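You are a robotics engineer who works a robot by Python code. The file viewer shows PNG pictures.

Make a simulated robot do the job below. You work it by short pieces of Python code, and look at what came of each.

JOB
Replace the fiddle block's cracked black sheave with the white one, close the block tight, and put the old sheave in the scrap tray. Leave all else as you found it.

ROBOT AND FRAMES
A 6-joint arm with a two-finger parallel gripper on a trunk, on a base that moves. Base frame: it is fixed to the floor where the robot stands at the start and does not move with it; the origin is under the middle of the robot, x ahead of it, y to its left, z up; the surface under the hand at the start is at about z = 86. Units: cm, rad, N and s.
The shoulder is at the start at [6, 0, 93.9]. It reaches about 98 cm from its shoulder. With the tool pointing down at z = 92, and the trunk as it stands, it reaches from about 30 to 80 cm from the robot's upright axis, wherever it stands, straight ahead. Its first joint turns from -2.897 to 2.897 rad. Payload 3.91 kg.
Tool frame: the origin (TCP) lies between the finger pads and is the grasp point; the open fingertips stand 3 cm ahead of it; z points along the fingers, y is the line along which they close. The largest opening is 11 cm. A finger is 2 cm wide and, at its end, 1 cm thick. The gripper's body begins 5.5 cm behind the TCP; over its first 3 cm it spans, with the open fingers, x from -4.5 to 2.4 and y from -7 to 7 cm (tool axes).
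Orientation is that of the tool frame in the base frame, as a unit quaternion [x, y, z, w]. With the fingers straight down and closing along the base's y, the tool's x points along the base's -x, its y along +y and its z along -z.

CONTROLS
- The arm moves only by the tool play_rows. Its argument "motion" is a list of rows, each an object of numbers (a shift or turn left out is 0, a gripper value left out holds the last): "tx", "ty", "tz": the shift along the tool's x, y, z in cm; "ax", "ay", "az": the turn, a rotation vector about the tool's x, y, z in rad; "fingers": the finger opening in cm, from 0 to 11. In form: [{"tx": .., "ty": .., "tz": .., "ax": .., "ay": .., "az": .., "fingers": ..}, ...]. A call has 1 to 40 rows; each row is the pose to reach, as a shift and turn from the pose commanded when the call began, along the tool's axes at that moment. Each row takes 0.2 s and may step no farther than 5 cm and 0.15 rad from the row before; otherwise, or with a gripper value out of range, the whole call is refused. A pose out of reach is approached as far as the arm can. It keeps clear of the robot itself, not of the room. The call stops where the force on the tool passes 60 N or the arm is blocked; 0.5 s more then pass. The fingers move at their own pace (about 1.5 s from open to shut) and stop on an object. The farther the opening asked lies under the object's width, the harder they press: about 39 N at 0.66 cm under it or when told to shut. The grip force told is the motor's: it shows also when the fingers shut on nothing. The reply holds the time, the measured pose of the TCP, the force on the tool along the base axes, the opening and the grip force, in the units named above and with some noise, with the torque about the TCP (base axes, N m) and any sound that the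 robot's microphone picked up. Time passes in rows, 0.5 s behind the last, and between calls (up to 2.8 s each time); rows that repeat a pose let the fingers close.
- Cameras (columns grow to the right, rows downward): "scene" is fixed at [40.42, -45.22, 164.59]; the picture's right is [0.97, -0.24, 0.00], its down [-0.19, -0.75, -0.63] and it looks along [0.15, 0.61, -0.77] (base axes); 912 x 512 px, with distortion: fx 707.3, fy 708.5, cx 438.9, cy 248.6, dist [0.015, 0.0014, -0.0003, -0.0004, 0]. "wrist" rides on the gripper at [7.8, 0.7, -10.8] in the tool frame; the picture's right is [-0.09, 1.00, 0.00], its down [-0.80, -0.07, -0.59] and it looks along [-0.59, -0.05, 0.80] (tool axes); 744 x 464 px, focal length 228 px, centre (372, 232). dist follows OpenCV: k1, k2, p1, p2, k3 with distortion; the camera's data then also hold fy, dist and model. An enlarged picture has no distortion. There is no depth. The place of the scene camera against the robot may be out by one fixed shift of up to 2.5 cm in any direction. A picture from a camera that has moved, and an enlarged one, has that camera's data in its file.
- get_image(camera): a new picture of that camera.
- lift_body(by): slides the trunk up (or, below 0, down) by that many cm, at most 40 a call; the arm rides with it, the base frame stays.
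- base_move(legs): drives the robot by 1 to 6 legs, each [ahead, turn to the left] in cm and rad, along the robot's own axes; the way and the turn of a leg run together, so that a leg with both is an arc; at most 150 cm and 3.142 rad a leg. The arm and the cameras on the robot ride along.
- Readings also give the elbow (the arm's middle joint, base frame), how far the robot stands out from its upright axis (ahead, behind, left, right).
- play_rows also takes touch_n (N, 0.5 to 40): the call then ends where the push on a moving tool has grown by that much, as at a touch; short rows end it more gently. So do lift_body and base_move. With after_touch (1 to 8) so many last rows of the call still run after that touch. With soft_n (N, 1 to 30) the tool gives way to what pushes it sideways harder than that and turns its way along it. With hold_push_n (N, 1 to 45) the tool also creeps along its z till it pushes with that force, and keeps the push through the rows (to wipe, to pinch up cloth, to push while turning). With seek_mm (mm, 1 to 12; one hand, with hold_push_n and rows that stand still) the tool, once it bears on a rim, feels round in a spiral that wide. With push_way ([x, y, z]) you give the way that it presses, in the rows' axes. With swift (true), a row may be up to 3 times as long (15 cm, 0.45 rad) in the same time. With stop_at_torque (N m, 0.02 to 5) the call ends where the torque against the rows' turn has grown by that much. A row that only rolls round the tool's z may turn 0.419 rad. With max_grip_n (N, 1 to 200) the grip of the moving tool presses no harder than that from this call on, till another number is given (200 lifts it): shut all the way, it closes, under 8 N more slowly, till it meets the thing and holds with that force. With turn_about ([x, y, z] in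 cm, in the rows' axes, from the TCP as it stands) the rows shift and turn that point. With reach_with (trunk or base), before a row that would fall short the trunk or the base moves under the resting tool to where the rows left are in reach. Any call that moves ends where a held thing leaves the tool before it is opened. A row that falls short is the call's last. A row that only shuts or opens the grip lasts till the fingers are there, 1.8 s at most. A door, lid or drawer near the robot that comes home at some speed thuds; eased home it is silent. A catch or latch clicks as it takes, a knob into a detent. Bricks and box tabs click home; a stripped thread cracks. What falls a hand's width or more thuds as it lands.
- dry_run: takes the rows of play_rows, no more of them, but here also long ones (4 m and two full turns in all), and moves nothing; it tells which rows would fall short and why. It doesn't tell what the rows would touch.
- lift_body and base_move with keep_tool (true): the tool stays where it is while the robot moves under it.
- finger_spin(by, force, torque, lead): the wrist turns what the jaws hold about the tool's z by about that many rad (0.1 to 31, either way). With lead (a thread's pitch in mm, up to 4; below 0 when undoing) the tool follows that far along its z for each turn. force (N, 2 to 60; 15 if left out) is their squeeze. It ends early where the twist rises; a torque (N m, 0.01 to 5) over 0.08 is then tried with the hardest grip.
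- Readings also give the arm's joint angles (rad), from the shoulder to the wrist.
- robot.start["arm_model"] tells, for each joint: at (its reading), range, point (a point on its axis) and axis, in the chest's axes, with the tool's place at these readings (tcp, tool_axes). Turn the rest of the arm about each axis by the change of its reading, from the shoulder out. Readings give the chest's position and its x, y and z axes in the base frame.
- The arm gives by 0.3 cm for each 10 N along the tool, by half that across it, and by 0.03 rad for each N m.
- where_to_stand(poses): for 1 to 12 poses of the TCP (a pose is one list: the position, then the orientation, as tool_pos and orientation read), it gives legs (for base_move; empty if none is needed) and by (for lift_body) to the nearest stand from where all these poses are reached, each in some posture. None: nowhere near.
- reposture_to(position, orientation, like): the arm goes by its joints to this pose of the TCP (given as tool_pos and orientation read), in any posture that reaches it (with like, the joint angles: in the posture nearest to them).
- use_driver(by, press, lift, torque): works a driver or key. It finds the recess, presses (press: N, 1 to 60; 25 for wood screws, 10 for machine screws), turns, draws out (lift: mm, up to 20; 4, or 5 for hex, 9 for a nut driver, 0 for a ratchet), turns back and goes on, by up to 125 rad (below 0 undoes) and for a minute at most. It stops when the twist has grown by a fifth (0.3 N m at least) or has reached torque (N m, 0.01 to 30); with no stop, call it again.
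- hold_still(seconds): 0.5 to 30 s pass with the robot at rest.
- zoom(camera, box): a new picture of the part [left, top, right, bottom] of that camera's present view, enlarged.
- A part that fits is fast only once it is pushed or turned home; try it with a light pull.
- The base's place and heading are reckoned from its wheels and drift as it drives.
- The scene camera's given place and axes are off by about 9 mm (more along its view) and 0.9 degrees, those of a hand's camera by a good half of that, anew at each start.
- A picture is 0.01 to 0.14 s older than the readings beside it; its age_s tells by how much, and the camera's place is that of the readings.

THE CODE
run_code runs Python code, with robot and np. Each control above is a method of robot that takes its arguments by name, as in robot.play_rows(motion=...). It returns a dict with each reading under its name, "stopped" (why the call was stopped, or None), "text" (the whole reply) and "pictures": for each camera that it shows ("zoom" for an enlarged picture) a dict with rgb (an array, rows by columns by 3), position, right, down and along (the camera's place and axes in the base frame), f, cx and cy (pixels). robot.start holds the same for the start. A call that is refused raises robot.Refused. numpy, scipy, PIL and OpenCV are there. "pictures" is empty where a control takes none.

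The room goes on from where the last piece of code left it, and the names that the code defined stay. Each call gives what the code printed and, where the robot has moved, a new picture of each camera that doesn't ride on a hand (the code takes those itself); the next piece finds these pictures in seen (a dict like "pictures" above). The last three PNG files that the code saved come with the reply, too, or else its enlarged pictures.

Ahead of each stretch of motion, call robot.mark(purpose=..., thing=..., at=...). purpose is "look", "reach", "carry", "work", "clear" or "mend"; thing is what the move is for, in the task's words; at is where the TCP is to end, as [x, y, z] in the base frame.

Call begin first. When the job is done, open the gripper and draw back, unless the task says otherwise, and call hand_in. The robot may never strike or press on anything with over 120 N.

Request:
begin()

```text
The code runs in /workdir/runs/start0.
clock: 0.0
tool_pos: [41.2, 2.56, 104.62]
orientation: [0.0, 1.0, 0.0, 0.001]
wrist_force: [-0.6, -0.1, -0.3]
wrist_torque: [-0.04, 0.02, -0.02]
gripper_width: 10.99
grasp_force: 0.0
joint angles: [-0.072, -0.117, 0.0, 2.03, 0.0, 1.229, 0.072]
elbow: [5.07, -0.03, 134.04]
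trunk travel left (down, up): [-36.4, 24.6]
robot x, y, heading: [0.02, -0.02, 0.002]
stands out: [45.6, 26.0, 26.3, 26.3]
chest position: [-0.05, -0.1, 93.78]
chest axes: [[1.0, 0.0, 0.0], [0.0, 1.0, 0.0], [0.0, 0.0, 1.0]]
at 0 s; pictures: scene
```

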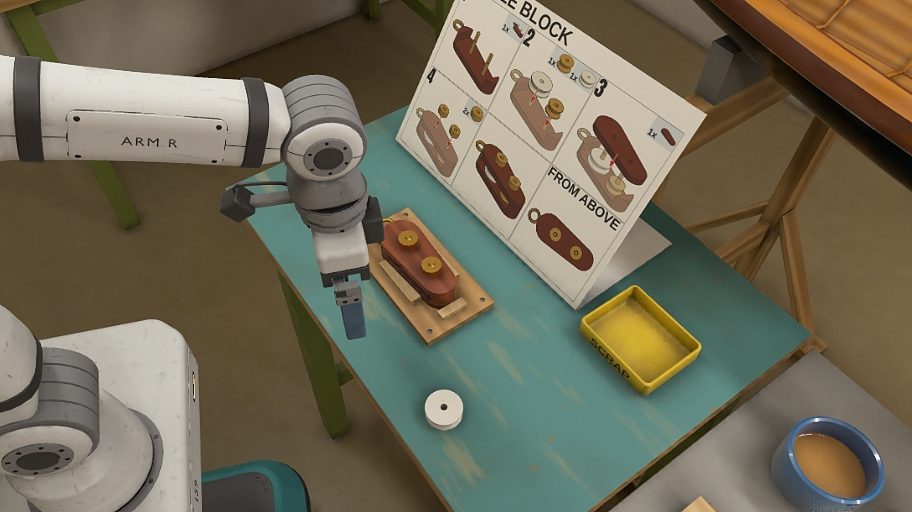

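```python
from PIL import Image
print(robot.start.keys())
print(robot.start['text'])
print(robot.start['arm_model'])
a=robot.zoom(camera='scene',box=[390,0,710,310])
b=robot.zoom(camera='scene',box=[360,195,510,350])
c=robot.get_image(camera='wrist')
Image.fromarray(a['pictures']['zoom']['rgb']).save('a.png')
Image.fromarray(b['pictures']['zoom']['rgb']).save('b.png')
Image.fromarray(c['pictures']['wrist']['rgb']).save('c.png')
for p in (a['pictures']['zoom'],b['pictures']['zoom'],c['pictures']['wrist']):
    print({k:(v if k!='rgb' else v.shape) for k,v in p.items()})
```

```text
dict_keys(['stopped', 'text', 'clock', 'tool_pos', 'orientation', 'wrist_force', 'wrist_torque', 'gripper_width', 'grasp_force', 'joint angles', 'elbow', 'trunk travel left (down, up)', 'robot x, y, heading', 'stands out', 'chest position', 'chest axes', 'pictures', 'arm_model'])
clock: 0.0
tool_pos: [41.2, 2.56, 104.62]
orientation: [0.0, 1.0, 0.0, 0.001]
wrist_force: [-0.6, -0.1, -0.3]
wrist_torque: [-0.04, 0.02, -0.02]
gripper_width: 10.99
grasp_force: 0.0
joint angles: [-0.072, -0.117, 0.0, 2.03, 0.0, 1.229, 0.072]
elbow: [5.07, -0.03, 134.04]
trunk travel left (down, up): [-36.4, 24.6]
robot x, y, heading: [0.02, -0.02, 0.002]
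stands out: [45.6, 26.0, 26.3, 26.3]
chest position: [-0.05, -0.1, 93.78]
chest axes: [[1.0, 0.0, 0.0], [0.0, 1.0, 0.0], [0.0, 0.0, 1.0]]
{'at': [-0.07208, -0.11694, 0.0, 2.02982, -0.00017, 1.22871, 0.07208], 'range': [[-2.86234, 2.86234], [-1.46608, 2.05949], [0.0, 0.0], [0.03491, 2.56563], [-2.86234, 2.86234], [-2.00713, 2.00713], [-3.00197, 3.00197]], 'point': [[6.0, 0.0, -15.98], [6.0, 0.0, 0.02], [4.6, -0.1, 11.93], [5.09, -0.07, 40.18], [17.48, 0.83, 39.77], [41.12, 2.54, 31.33], [41.12, 2.54, 24.33]], 'axis': [[0.0, 0.0, -1.0], [-0.0721, 0.9974, 0.0], [0.0, 0.0, 0.0], [-0.0721, 0.9974, 0.0], [0.9396, 0.0679, -0.3355], [-0.0721, 0.9974, -0.0001], [0.0, -0.0001, -1.0]], 'slides': [False, False, False, False, False, False, False], 'tcp': [41.12, 2.53, 10.83], 'tool_axes': [[-1.0, 0.0, 0.0], [0.0, 1.0, -0.0001], [0.0, -0.0001, -1.0]]}
{'position': array([ 40.42, -45.22, 164.59]), 'right': array([ 0.9698, -0.244 ,  0.    ]), 'down': array([-0.1888, -0.7506, -0.6333]), 'along': array([ 0.1545,  0.6141, -0.7739]), 'f': 1176.1, 'cx': 271.6, 'cy': 411.7, 'age_s': 0.046, 'rgb': (514, 912, 3)}
{'position': array([ 40.42, -45.22, 164.59]), 'right': array([ 0.9698, -0.244 ,  0.    ]), 'down': array([-0.1888, -0.7506, -0.6333]), 'along': array([ 0.1545,  0.6141, -0.7739]), 'f': 2349.1, 'cx': 468.8, 'cy': 177.5, 'age_s': 0.046, 'rgb': (514, 912, 3)}
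{'position': array([ 33.3 ,   3.33, 115.45]), 'right': array([ 8.650e-02,  9.962e-01, -3.000e-04]), 'down': array([ 0.8004, -0.0693,  0.5954]), 'along': array([ 0.5931, -0.0517, -0.8034]), 'f': 227.9, 'cx': 372.0, 'cy': 232.0, 'age_s': 0.05, 'rgb': (464, 744, 3)}
at 0 s; pictures: a.png, b.png, c.png
```

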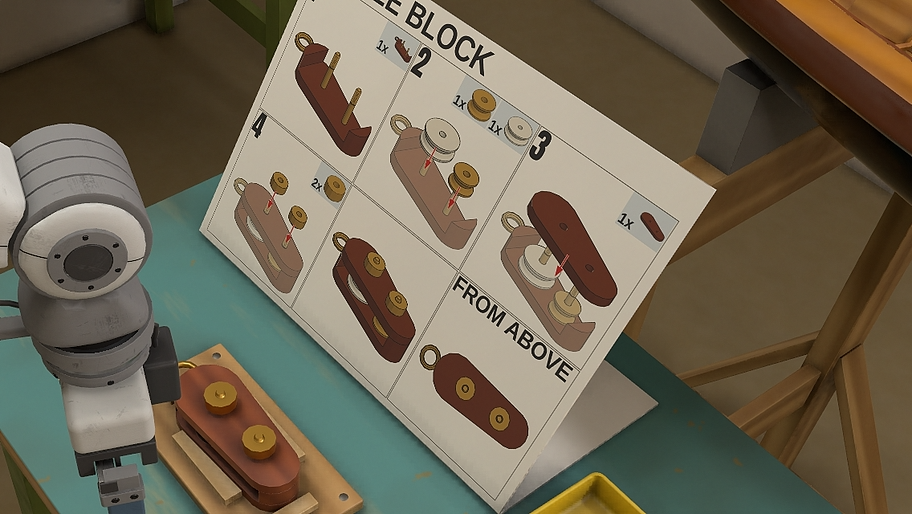

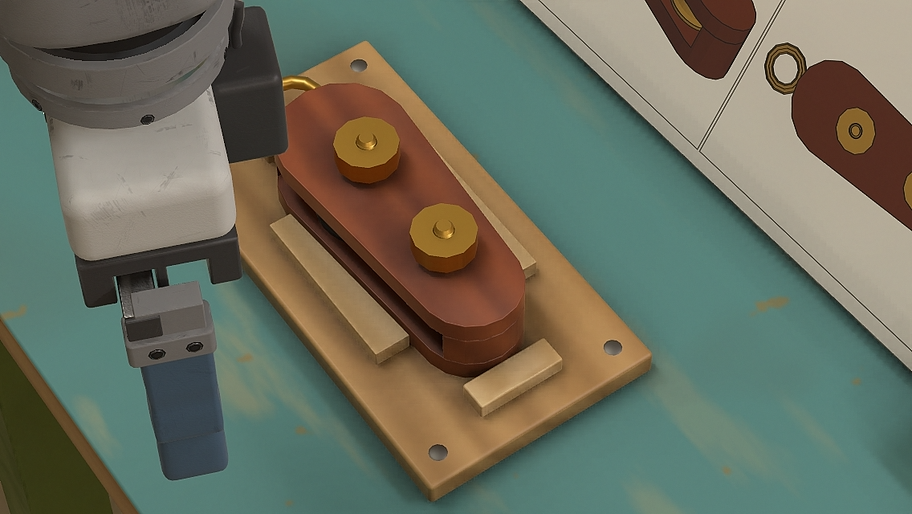

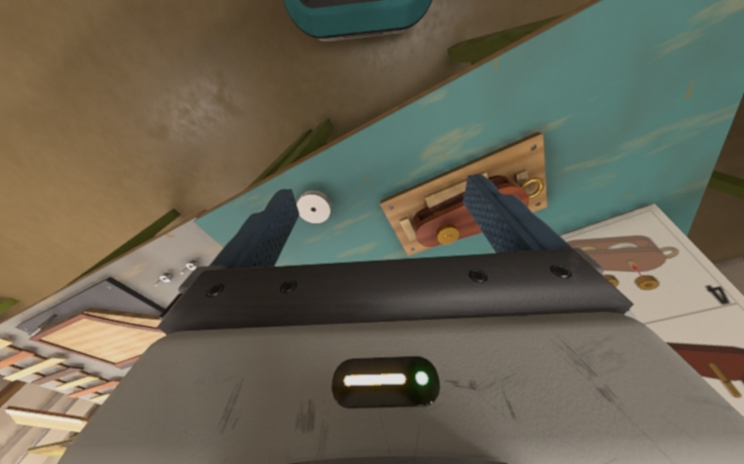

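```python
S0=robot.get_image(camera='scene')['pictures']['scene']
W0=c['pictures']['wrist']
def Z(cam,box,name=None):
    p=robot.zoom(camera=cam,box=box)['pictures']['zoom']
    if name: Image.fromarray(p['rgb']).save(name)
    print(name,{k:(np.round(v,4).tolist() if k!='rgb' else v.shape) for k,v in p.items()})
    return p
z1=Z('scene',[400,10,600,160],'a.png')
z2=Z('scene',[470,90,690,280],'b.png')
z3=Z('wrist',[280,120,560,280],'c.png')
print({k:(v if k!='rgb' else v.shape) for k,v in S0.items()})
```

```text
a.png {'position': [40.42, -45.22, 164.59], 'right': [0.9698, -0.244, 0.0], 'down': [-0.1888, -0.7506, -0.6333], 'along': [0.1545, 0.6141, -0.7739], 'f': 2433.3, 'cx': 245.9, 'cy': 817.7, 'age_s': 0.046, 'rgb': (514, 912, 3)}
b.png {'position': [40.42, -45.22, 164.59], 'right': [0.9698, -0.244, 0.0], 'down': [-0.1888, -0.7506, -0.6333], 'along': [0.1545, 0.6141, -0.7739], 'f': 1916.9, 'cx': 73.9, 'cy': 428.7, 'age_s': 0.046, 'rgb': (514, 912, 3)}
c.png {'position': [33.3, 3.33, 115.45], 'right': [0.0865, 0.9962, -0.0003], 'down': [0.8004, -0.0693, 0.5954], 'along': [0.5931, -0.0517, -0.8034], 'f': 605.5, 'cx': 244.5, 'cy': 317.0, 'age_s': 0.05, 'rgb': (464, 744, 3)}
{'position': array([ 40.42, -45.22, 164.59]), 'right': array([ 0.9698, -0.244 ,  0.    ]), 'down': array([-0.1888, -0.7506, -0.6333]), 'along': array([ 0.1545,  0.6141, -0.7739]), 'f': 707.3, 'cx': 438.9, 'cy': 248.6, 'fy': 708.5, 'dist': array([ 0.015 ,  0.0014, -0.0003, -0.0004,  0.    ]), 'model': 'radial', 'age_s': 0.046, 'rgb': (512, 912, 3)}
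at 0 s; pictures: a.png, b.png, c.png
```

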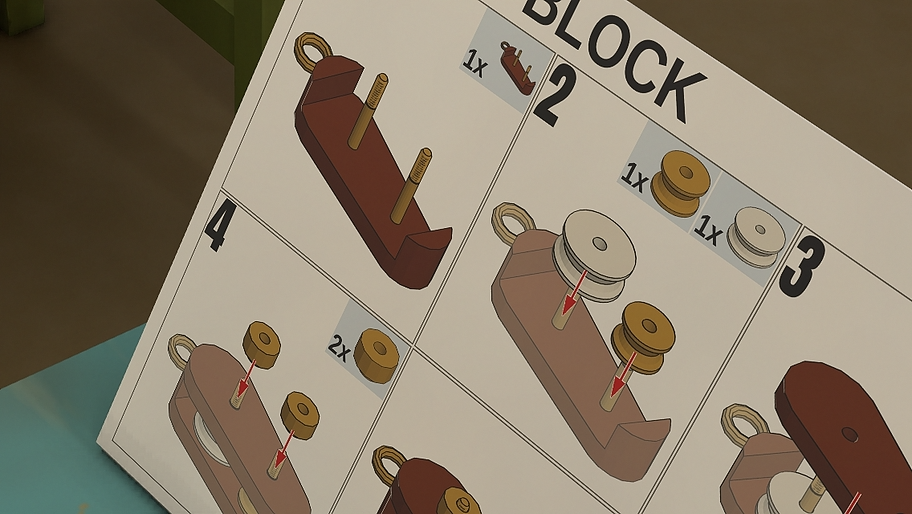

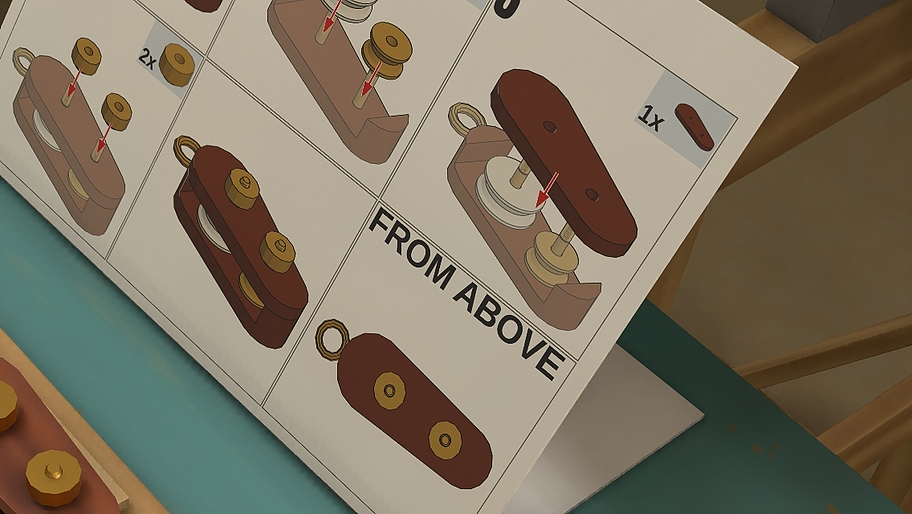

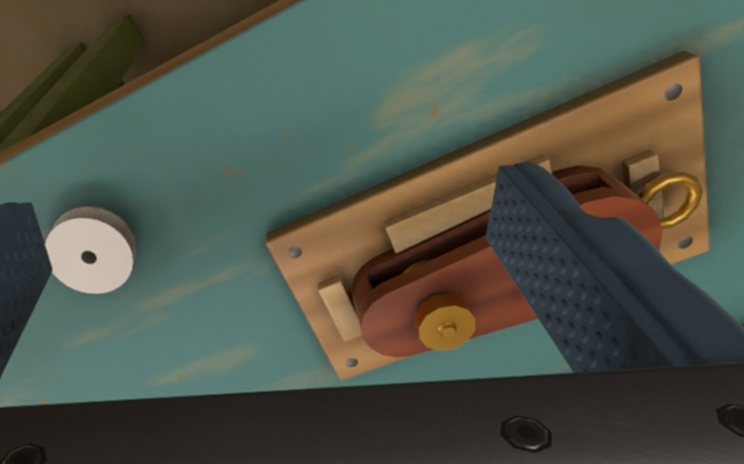

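```python
import cv2
from scipy.spatial.transform import Rotation as Rot
def ray(p,u,v):
    if 'dist' in p:
        K=np.array([[p['f'],0,p['cx']],[0,p.get('fy',p['f']),p['cy']],[0,0,1]])
        x,y=cv2.undistortPoints(np.array([[[u,v]]],float),K,np.array(p['dist']))[0,0]
    else:
        x=(u-p['cx'])/p['f'];y=(v-p['cy'])/p['f']
    d=x*p['right']+y*p['down']+p['along']
    return np.array(p['position'],float),d/np.linalg.norm(d)
def onz(p,u,v,z):
    o,d=ray(p,u,v);return o+d*(z-o[2])/d[2]
def tri(*rs):
    A=np.zeros((3,3));b=np.zeros(3)
    for o,d in rs:
        M=np.eye(3)-np.outer(d,d);A+=M;b+=M@o
    X=np.linalg.solve(A,b)
    return X,[float(np.linalg.norm(np.cross(X-o,d))) for o,d in rs]
def proj(p,X):
    v=np.array(X)-p['position']
    return np.array([p['cx']+p['f']*(v@p['right'])/(v@p['along']),p['cy']+p['f']*(v@p['down'])/(v@p['along'])])
np.set_printoptions(precision=3,suppress=True)
B=b['pictures']['zoom']
z4=Z('scene',[400,375,490,445],'a.png')
z5=Z('scene',[565,275,715,405],'b.png')
z6=Z('scene',[375,210,470,320],'c.png')
for n,s,w in [('pinB',(444,226),(448,329)),('h1',(438,452),(294,252)),('h2',(612,347),(351,362)),('h3',(358,65),(685,242)),('c1',(432,490),(267,241)),('c2',(652,357),(342,379)),('c3',(365,40),(709,251))]:
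    print(n,tri(ray(B,*s),ray(z3,*w)))
print('sheave',tri(ray(S0,444,407),ray(z3,89,257)))
```

```text
a.png {'position': [40.42, -45.22, 164.59], 'right': [0.9698, -0.244, 0.0], 'down': [-0.1888, -0.7506, -0.6333], 'along': [0.1545, 0.6141, -0.7739], 'f': 5214.4, 'cx': 410.9, 'cy': -930.2, 'age_s': 0.046, 'rgb': (514, 912, 3)}
b.png {'position': [40.42, -45.22, 164.59], 'right': [0.9698, -0.244, 0.0], 'down': [-0.1888, -0.7506, -0.6333], 'along': [0.1545, 0.6141, -0.7739], 'f': 2802.3, 'cx': -339.7, 'cy': -104.5, 'age_s': 0.046, 'rgb': (514, 912, 3)}
c.png {'position': [40.42, -45.22, 164.59], 'right': [0.9698, -0.244, 0.0], 'down': [-0.1888, -0.7506, -0.6333], 'along': [0.1545, 0.6141, -0.7739], 'f': 3308.2, 'cx': 532.6, 'cy': 180.3, 'age_s': 0.046, 'rgb': (514, 912, 3)}
pinB (array([53.92 , 12.324, 89.601]), [0.2303213397259546, 0.23032133972594307])
h1 (array([51.664,  4.692, 84.589]), [0.06794911586962277, 0.06794911586962181])
h2 (array([59.983,  7.959, 84.906]), [0.18178804294513196, 0.18178804294511464])
h3 (array([53.429, 27.727, 83.296]), [0.4695686998583677, 0.46956869985837224])
c1 (array([51.016,  3.178, 84.275]), [0.11494556742551439, 0.11494556742552589])
c2 (array([61.572,  7.335, 84.666]), [0.2850331803589194, 0.2850331803589015])
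c3 (array([54.05 , 29.125, 83.49 ]), [0.5450957240301181, 0.5450957240301302])
sheave (array([50.522, -6.997, 85.627]), [0.2166776513730616, 0.21667765137305378])
at 0 s; pictures: a.png, b.png, c.png
```

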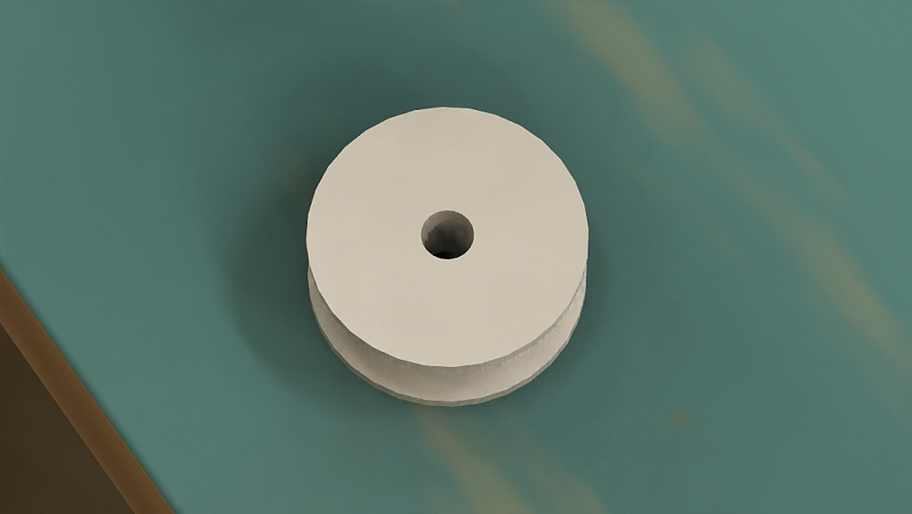

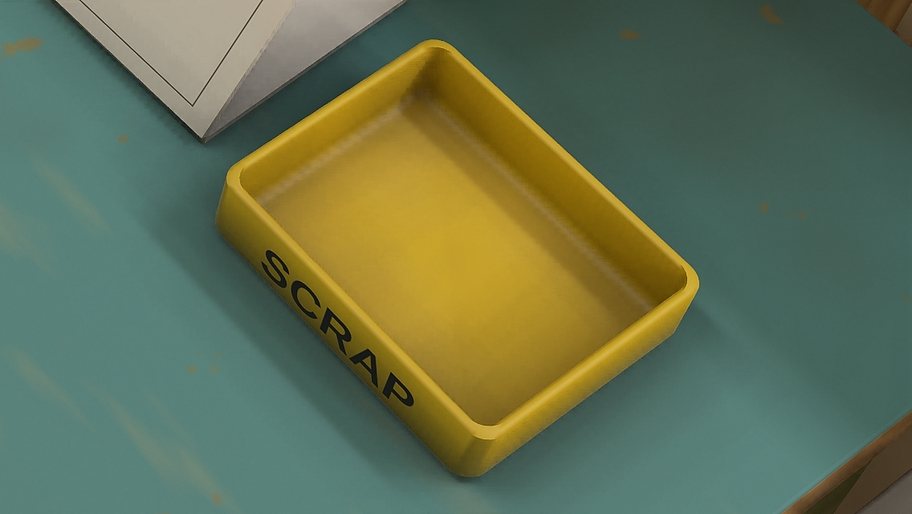

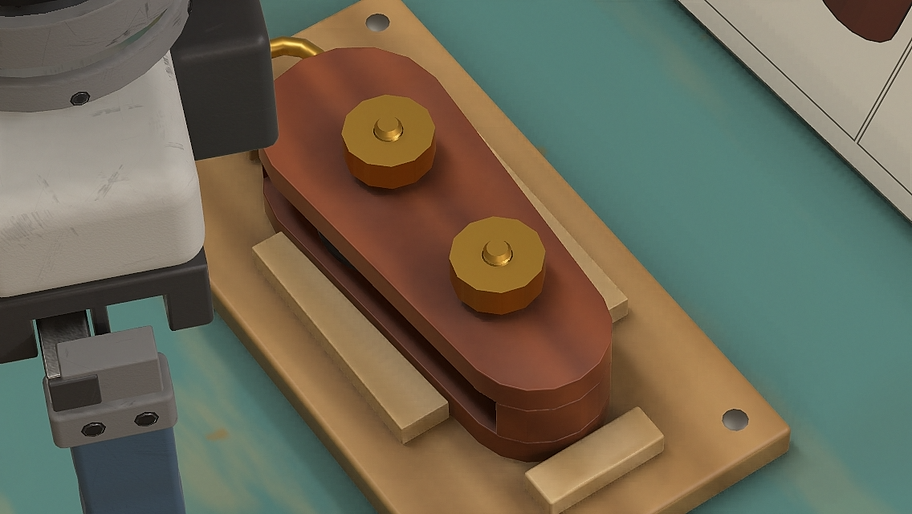

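```python
z7=Z('scene',[315,265,395,345],'a.png')
z8=Z('wrist',[200,160,360,290],'b.png')
z9=Z('wrist',[440,150,610,280],'c.png')
T=np.array(robot.start['tool_pos'])
for sx in(-1,1):
    for y in (-6.5,-5.5):
        print('scene',sx,y,proj(z7,T+[sx,y,-3]),'wrist',proj(z8,T+[sx,y,-3]), proj(z9,T+[sx,-y,-3]))
```

```text
a.png {'position': [40.42, -45.22, 164.59], 'right': [0.9698, -0.244, 0.0], 'down': [-0.1888, -0.7506, -0.6333], 'along': [0.1545, 0.6141, -0.7739], 'f': 4553.0, 'cx': 995.6, 'cy': -105.7, 'age_s': 0.046, 'rgb': (514, 912, 3)}
b.png {'position': [33.3, 3.33, 115.45], 'right': [0.0865, 0.9962, -0.0003], 'down': [0.8004, -0.0693, 0.5954], 'along': [0.5931, -0.0517, -0.8034], 'f': 813.3, 'cx': 700.4, 'cy': 257.0, 'age_s': 0.05, 'rgb': (464, 744, 3)}
c.png {'position': [33.3, 3.33, 115.45], 'right': [0.0865, 0.9962, -0.0003], 'down': [0.8004, -0.0693, 0.5954], 'along': [0.5931, -0.0517, -0.8034], 'f': 813.3, 'cx': -174.1, 'cy': 292.7, 'age_s': 0.05, 'rgb': (464, 744, 3)}
scene -1 -6.5 [363.168 443.725] wrist [353.694 141.743] [170.116 123.096]
scene -1 -5.5 [353.49  393.433] wrist [404.718 137.73 ] [114.764 127.45 ]
scene 1 -6.5 [484.56  418.321] wrist [386.616 227.554] [153.488 216.496]
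scene 1 -5.5 [473.928 368.445] wrist [434.121 224.09 ] [102.256 220.231]
at 0 s; pictures: a.png, b.png, c.png
```

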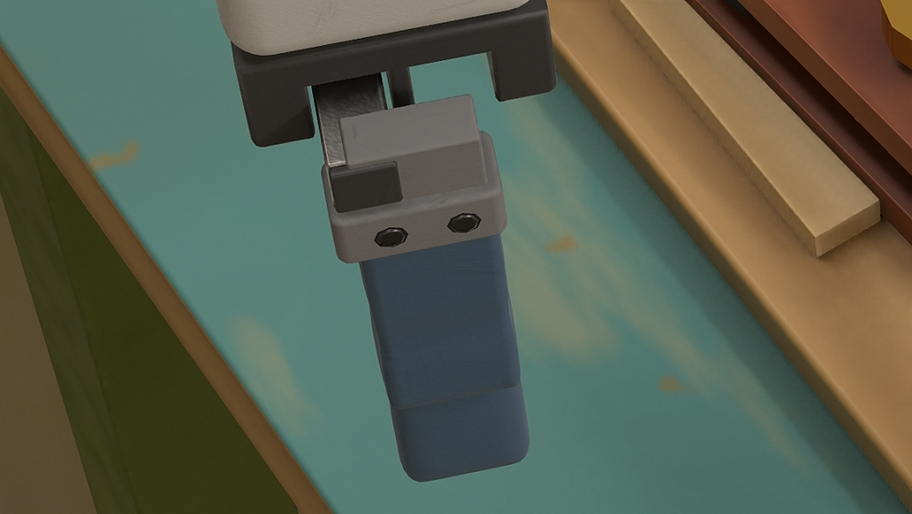

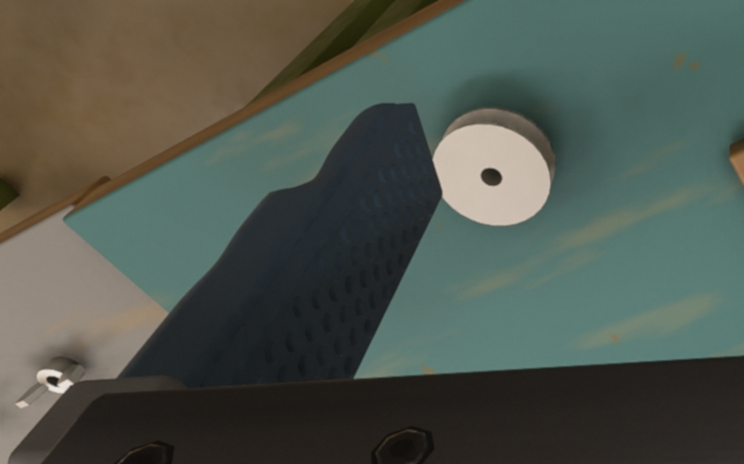

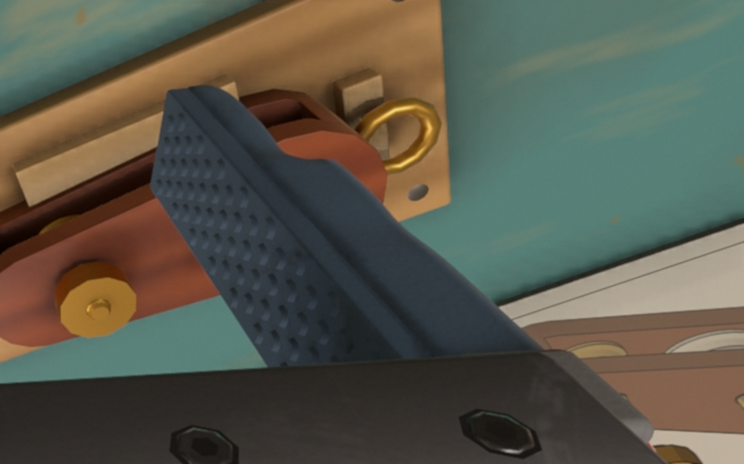

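```python
import time
def mosaic(cam,box,k=6):
    W,H=(744,464) if cam=='wrist' else (912,512)
    f0,cx0,cy0=(227.9,372,232) if cam=='wrist' else (707.3,438.9,248.6)
    l,t,r,bm=box
    F=f0*k; CX=(cx0-l)*k; CY=(cy0-t)*k
    out=np.zeros((int((bm-t)*k),int((r-l)*k),3),np.uint8)
    tw,th=W/k,H/k
    nx=max(1,int(np.ceil((r-l-tw)/(tw-5)))+1); ny=max(1,int(np.ceil((bm-t-th)/(th-5)))+1)
    ps=[]
    for x in (np.linspace(l,r-tw,nx) if nx>1 else [(l+r-tw)/2]):
        for y in (np.linspace(t,bm-th,ny) if ny>1 else [(t+bm-th)/2]):
            bx=[int(round(max(0,x))),int(round(max(0,y))),int(round(min(W,x+tw))),int(round(min(H,y+th)))]
            p=robot.zoom(camera=cam,box=bx)['pictures']['zoom']
            s=F/p['f']
            M=np.array([[s,0,CX-s*p['cx']],[0,s,CY-s*p['cy']]])
            w=cv2.warpAffine(p['rgb'],M,(out.shape[1],out.shape[0]),flags=cv2.INTER_LINEAR)
            m=cv2.warpAffine(np.full(p['rgb'].shape[:2],255,np.uint8),M,(out.shape[1],out.shape[0]))==255
            out[m]=w[m]; ps.append(p)
    d={kk:np.mean([p[kk] for p in ps],0) for kk in('position','right','down','along')}
    d.update(rgb=out,f=F,cx=CX,cy=CY,cam=cam,sd=np.std([p['position'] for p in ps],0))
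    return d
def crop(p,u,v,w,h,name,scale=1,grid=0):
    l,t=int(u-w/2),int(v-h/2)
    im=Image.fromarray(p['rgb']).crop((l,t,l+w,t+h)).resize((int(w*scale),int(h*scale)),Image.LANCZOS)
    im.save(name); print(name,'origin',l,t,'scale',scale)
def show(p,name,scale):
    im=Image.fromarray(p['rgb']); im.resize((int(im.width*scale),int(im.height*scale)),Image.LANCZOS).save(name); print(name,im.size,scale)
t0=time.time()
MW0=mosaic('wrist',[180,0,744,310]); print(time.time()-t0,MW0['sd'])
MS0=mosaic('scene',[300,170,720,512]); print(time.time()-t0)
show(MW0,'a.png',0.4); show(MS0,'b.png',0.5)
```

```text
18.88025164604187 [0. 0. 0.]
36.2832715511322
a.png (3384, 1860) 0.4
b.png (2520, 2052) 0.5
at 0 s; pictures: a.png, b.png
```

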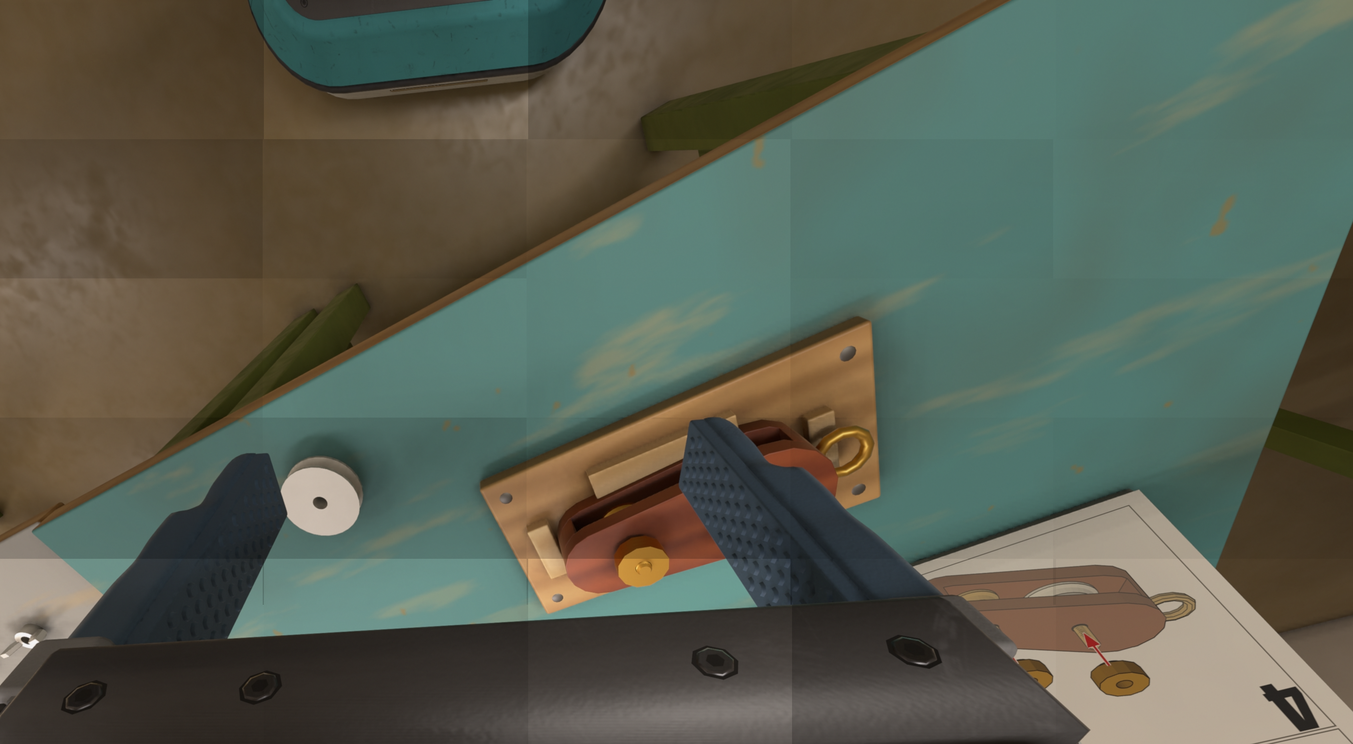

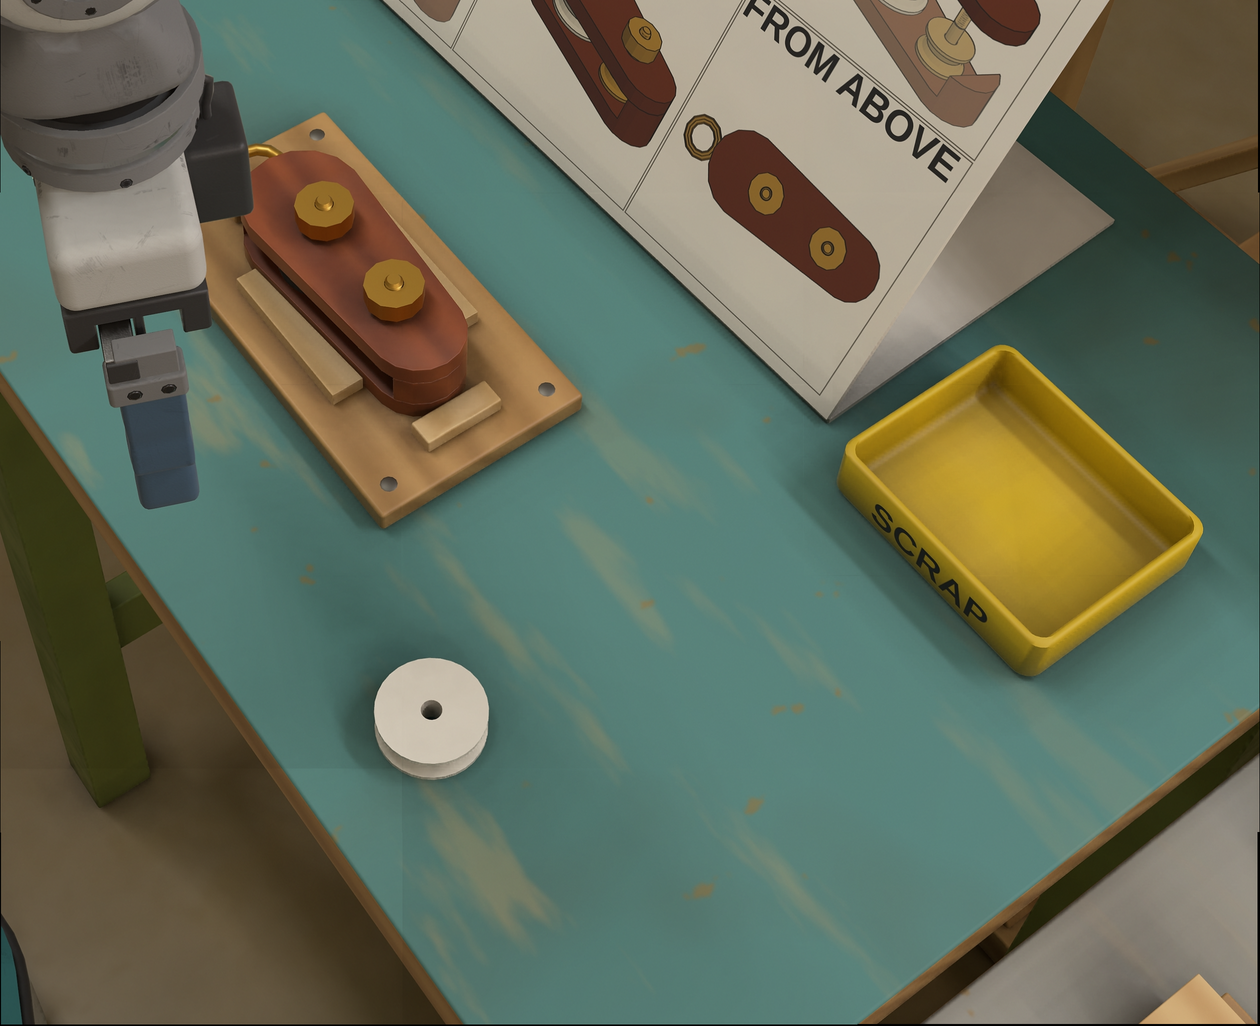

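```python
from scipy.optimize import least_squares
def axes(p):
    M=np.array([p['right'],p['down'],p['along']]).T
    U,_,Vt=np.linalg.svd(M);return U@Vt
CAL={'wrist':np.zeros(6),'scene':np.zeros(6)}
def cor(p,c=None):
    c=CAL[p['cam']] if c is None else c
    M=axes(p); q=dict(p); q['position']=p['position']+M@c[:3]
    M2=M@Rot.from_rotvec(c[3:]).as_matrix()
    q['right'],q['down'],q['along']=M2.T; return q
def setpose(p,r):
    p['T']=np.array(r['tool_pos']);p['R']=Rot.from_quat(r['orientation']).as_matrix();p['w']=r['gripper_width'];return p
for p,cn in ((MW0,'wrist'),(MS0,'scene'),(z7,'scene'),(z8,'wrist'),(z9,'wrist')):
    p['cam']=cn; setpose(p,robot.start)
OBS=[] # pic,name,u,v,sigma
TOBS=[] # pic, tool point,u,v,sigma
def add(p,sc,d,sig=3,org=(0,0)):
    for n,(u,v) in d.items(): OBS.append((p,n,org[0]+(u+.5)/sc-.5,org[1]+(v+.5)/sc-.5,sig))
add(MW0,.4,dict(h1=(505.5,498.5),h2=(557.5,598),h3=(858.5,489.5),h4=(848,353.5),sh=(320,502.5),pB=(645,568),s1=(632,372),s2=(557,406),s3=(499,392),s4=(403,609)))
add(MS0,.5,dict(h1=(389,484),h2=(547,389.5),h3=(317,134),sh=(431.5,709.5),pB=(394.5,281),pA=(324,201),s1=(215,398.5),s2=(265,464.5),s3=(256,530),s4=(647,604)))
TOBS+=[(z8,[1,-5.5,3],414,104,5),(z8,[-1,-5.5,3],442,196,5),(z9,[1,5.5,3],167,90,5),(z9,[-1,5.5,3],151,186,5),(z7,[1,-6.4,2.9],408,485,12),(z7,[-1,-6.4,2.9],530,460,12)]
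PT={}
GROUPS=[['h1','h2','h3','h4'],['s1','s2','s3','s4','s5','s6','s7','s8','s9'],['pA','pB'],['nA','nB']]
def BA(verbose=True):
    names=sorted({o[1] for o in OBS})
    for n in names:
        if n not in PT:
            o=[o for o in OBS if o[1]==n][0]; PT[n]=onz(cor(o[0]),o[2],o[3],87)
    x0=np.concatenate([CAL['wrist'],CAL['scene']]+[PT[n] for n in names])
    def f(x):
        c={'wrist':x[:6],'scene':x[6:12]};P={n:x[12+3*i:15+3*i] for i,n in enumerate(names)}
        r=[];cache={}
        def g(p):
            if id(p) not in cache: cache[id(p)]=cor(p,c[p['cam']])
            return cache[id(p)]
        for p,n,u,v,s in OBS: r+=list((proj(g(p),P[n])-[u,v])/s)
        for p,X,u,v,s in TOBS: r+=list((proj(g(p),p['T']+p['R']@X)-[u,v])/s)
        r+=list(x[:3]/[.4,.4,.7])+list(x[3:6]/.009)+list(x[6:9]/1.8)+list(x[9:12]/.016)
        for G in GROUPS:
            zs=np.array([P[n][2] for n in G if n in P])
            if len(zs): r+=list((zs-zs.mean())/.02)
        return np.array(r)
    s=least_squares(f,x0,loss='soft_l1',f_scale=2)
    x=s.x;sd=np.sqrt(np.diag(np.linalg.pinv(s.jac.T@s.jac)))
    CAL['wrist']=x[:6];CAL['scene']=x[6:12]
    print('wrist',x[:6],sd[:6]);print('scene',x[6:12],sd[6:12])
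    for i,n in enumerate(names):
        PT[n]=x[12+3*i:15+3*i];print(n,PT[n],sd[12+3*i:15+3*i])
    r=f(x);print('rms',np.sqrt(np.mean(r**2)))
    for i,o in enumerate(OBS+TOBS):
        if np.abs(r[2*i:2*i+2]).max()>1.3: print('  res',i,o[0]['cam'],o[1],r[2*i:2*i+2]*o[4])
BA()
```

```text
wrist [-0.516  0.429  1.003 -0.004 -0.001  0.002] [0.131 0.117 0.12  0.007 0.007 0.006]
scene [-0.74  -1.072  1.319 -0.006 -0.002 -0.003] [0.61  0.704 1.113 0.008 0.008 0.007]
h1 [50.633  3.91  87.482] [0.253 0.137 0.394]
h2 [58.526  7.016 87.482] [0.38  0.19  0.394]
h3 [51.856 24.1   87.481] [0.321 0.39  0.395]
h4 [43.901 20.942 87.482] [0.212 0.337 0.395]
pA [50.594 15.887 92.343] [0.271 0.272 0.321]
pB [52.57  10.798 92.343] [0.277 0.182 0.319]
s1 [44.328 10.868 86.22 ] [0.188 0.191 0.393]
s2 [45.815  6.967 86.219] [0.197 0.153 0.393]
s3 [44.78   3.85  86.218] [0.179 0.129 0.393]
s4 [59.812 -3.577 86.219] [0.393 0.19  0.393]
sh [49.792 -6.773 87.761] [0.235 0.168 0.368]
rms 0.3575356689359656
at 0 s; pictures: none, as the robot has not moved
```

```python
from scipy.spatial.transform import Slerp
from scipy.interpolate import make_interp_spline
R0=np.diag([-1.,1,-1])
def RY(yaw): return Rot.from_rotvec([0,0,yaw]).as_matrix()@R0
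cur=robot.start
CMD=[np.array(cur['tool_pos']),Rot.from_quat(cur['orientation']).as_matrix()]
def meas(): return np.array(cur['tool_pos']),Rot.from_quat(cur['orientation']).as_matrix()
def yaw_of(R): 
    M=R@R0.T; return np.arctan2(M[1,0]-M[0,1],M[0,0]+M[1,1])
def rep(r):
    global cur; cur=r
    T,R=meas()
    print('t',r['clock'],'pos',T,'yaw %.3f'%yaw_of(R),'zaxis',R[:,2],'F',r['wrist_force'],'M',r['wrist_torque'],'w',r['gripper_width'],'g',r['grasp_force'],'stop',r['stopped'])
    extra=[l for l in r['text'].split('\n') if l.split(':')[0] not in ('clock','tool_pos','orientation','wrist_force','wrist_torque','gripper_width','grasp_force','elbow','trunk travel left (down, up)','robot x, y, heading','stands out','chest position','chest axes')]
    print('   ',extra)
def sync():
    CMD[0],CMD[1]=meas()
def row(P,R,f=None):
    d=CMD[1].T@(np.array(P)-CMD[0]);a=Rot.from_matrix(CMD[1].T@R).as_rotvec()
    r=dict(zip(('tx','ty','tz','ax','ay','az'),map(float,[*d,*a])))
    if f is not None: r['fingers']=float(f)
    return r
def path(pts,R=None,f=None,step=3.0,astep=0.11,rad=2.5,turn=(0,1),fing=(0,1),nmin=2):
    pts=[CMD[0].copy()]+[np.array(p,float) for p in pts]
    dense=[pts[0]]
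    for i in range(1,len(pts)-1):
        a,b_,c_=pts[i-1],pts[i],pts[i+1]
        la,lc=np.linalg.norm(a-b_),np.linalg.norm(c_-b_)
        pa=b_+(a-b_)/la*min(rad,la*.45);pc=b_+(c_-b_)/lc*min(rad,lc*.45)
        dense+=[(1-t)**2*pa+2*t*(1-t)*b_+t*t*pc for t in np.linspace(0,1,12)]
    dense.append(pts[-1]);dense=np.array(dense)
    s=np.r_[0,np.cumsum(np.linalg.norm(np.diff(dense,axis=0),axis=1)+1e-9)]
    R=CMD[1] if R is None else R
    rv=Rot.from_matrix(CMD[1].T@R).as_rotvec()
    n=max(nmin,int(np.ceil(1.5*s[-1]/step)),int(np.ceil(1.5*np.linalg.norm(rv)/(turn[1]-turn[0])/astep/1.25)))
    w0=cur['gripper_width'];out=[]
    for k in range(1,n+1):
        t=k/n;u=3*t*t-2*t**3
        P=[np.interp(u*s[-1],s,dense[:,j]) for j in range(3)]
        ur=np.clip((u-turn[0])/(turn[1]-turn[0]),0,1)
        out.append((np.array(P),CMD[1]@Rot.from_rotvec(rv*ur).as_matrix(),None if (f is None or u<fing[0]) else f))
    return out
def play(ps,**kw):
    r=robot.play_rows(motion=[row(*p) for p in ps],**kw);rep(r)
    if r['stopped'] or any(k in kw for k in('hold_push_n','soft_n')): sync()
    else: CMD[0],CMD[1]=np.array(ps[-1][0],float),ps[-1][1]
    return r
def snap(cam,box,k=6):
    return setpose(mosaic(cam,box,k),cur)
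YB=-1.196
tgt=[52.57,10.8,100.5]
robot.mark(purpose='reach',thing='thumb nut of the fiddle block',at=[52.57,10.8,94.1])
play(path([tgt],RY(YB),5.5))
w=robot.get_image(camera='wrist')['pictures']['wrist'];Image.fromarray(w['rgb']).save('a.png')
```

```text
t 3.2 pos [ 52.48  10.77 100.5 ] yaw -1.201 zaxis [-0.004  0.001 -1.   ] F [-0.2, 0.5, 0.7] M [0.02, -0.01, -0.04] w 5.53 g 0.1 stop None
    ['joint angles: [-0.229, 0.216, 0.0, 1.758, 0.002, 1.173, 1.428]', "joints allow a turn about the tool's z of: [1.571, -4.363]"]
at 3 s; pictures: scene, a.png
```

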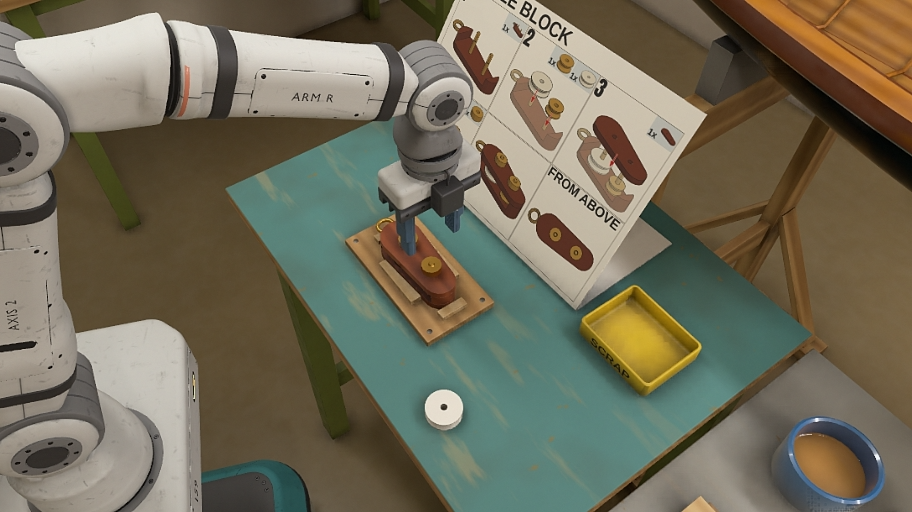

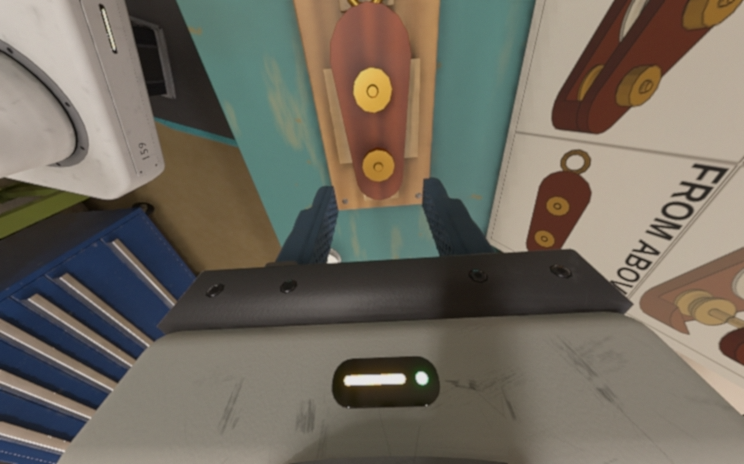

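```python
MW1=snap('wrist',[250,0,490,270]);MS1=snap('scene',[340,190,490,350])
show(MW1,'a.png',0.75);show(MS1,'b.png',1.25)
```

```text
a.png (1440, 1620) 0.75
b.png (900, 960) 1.25
at 3 s; pictures: a.png, b.png
```

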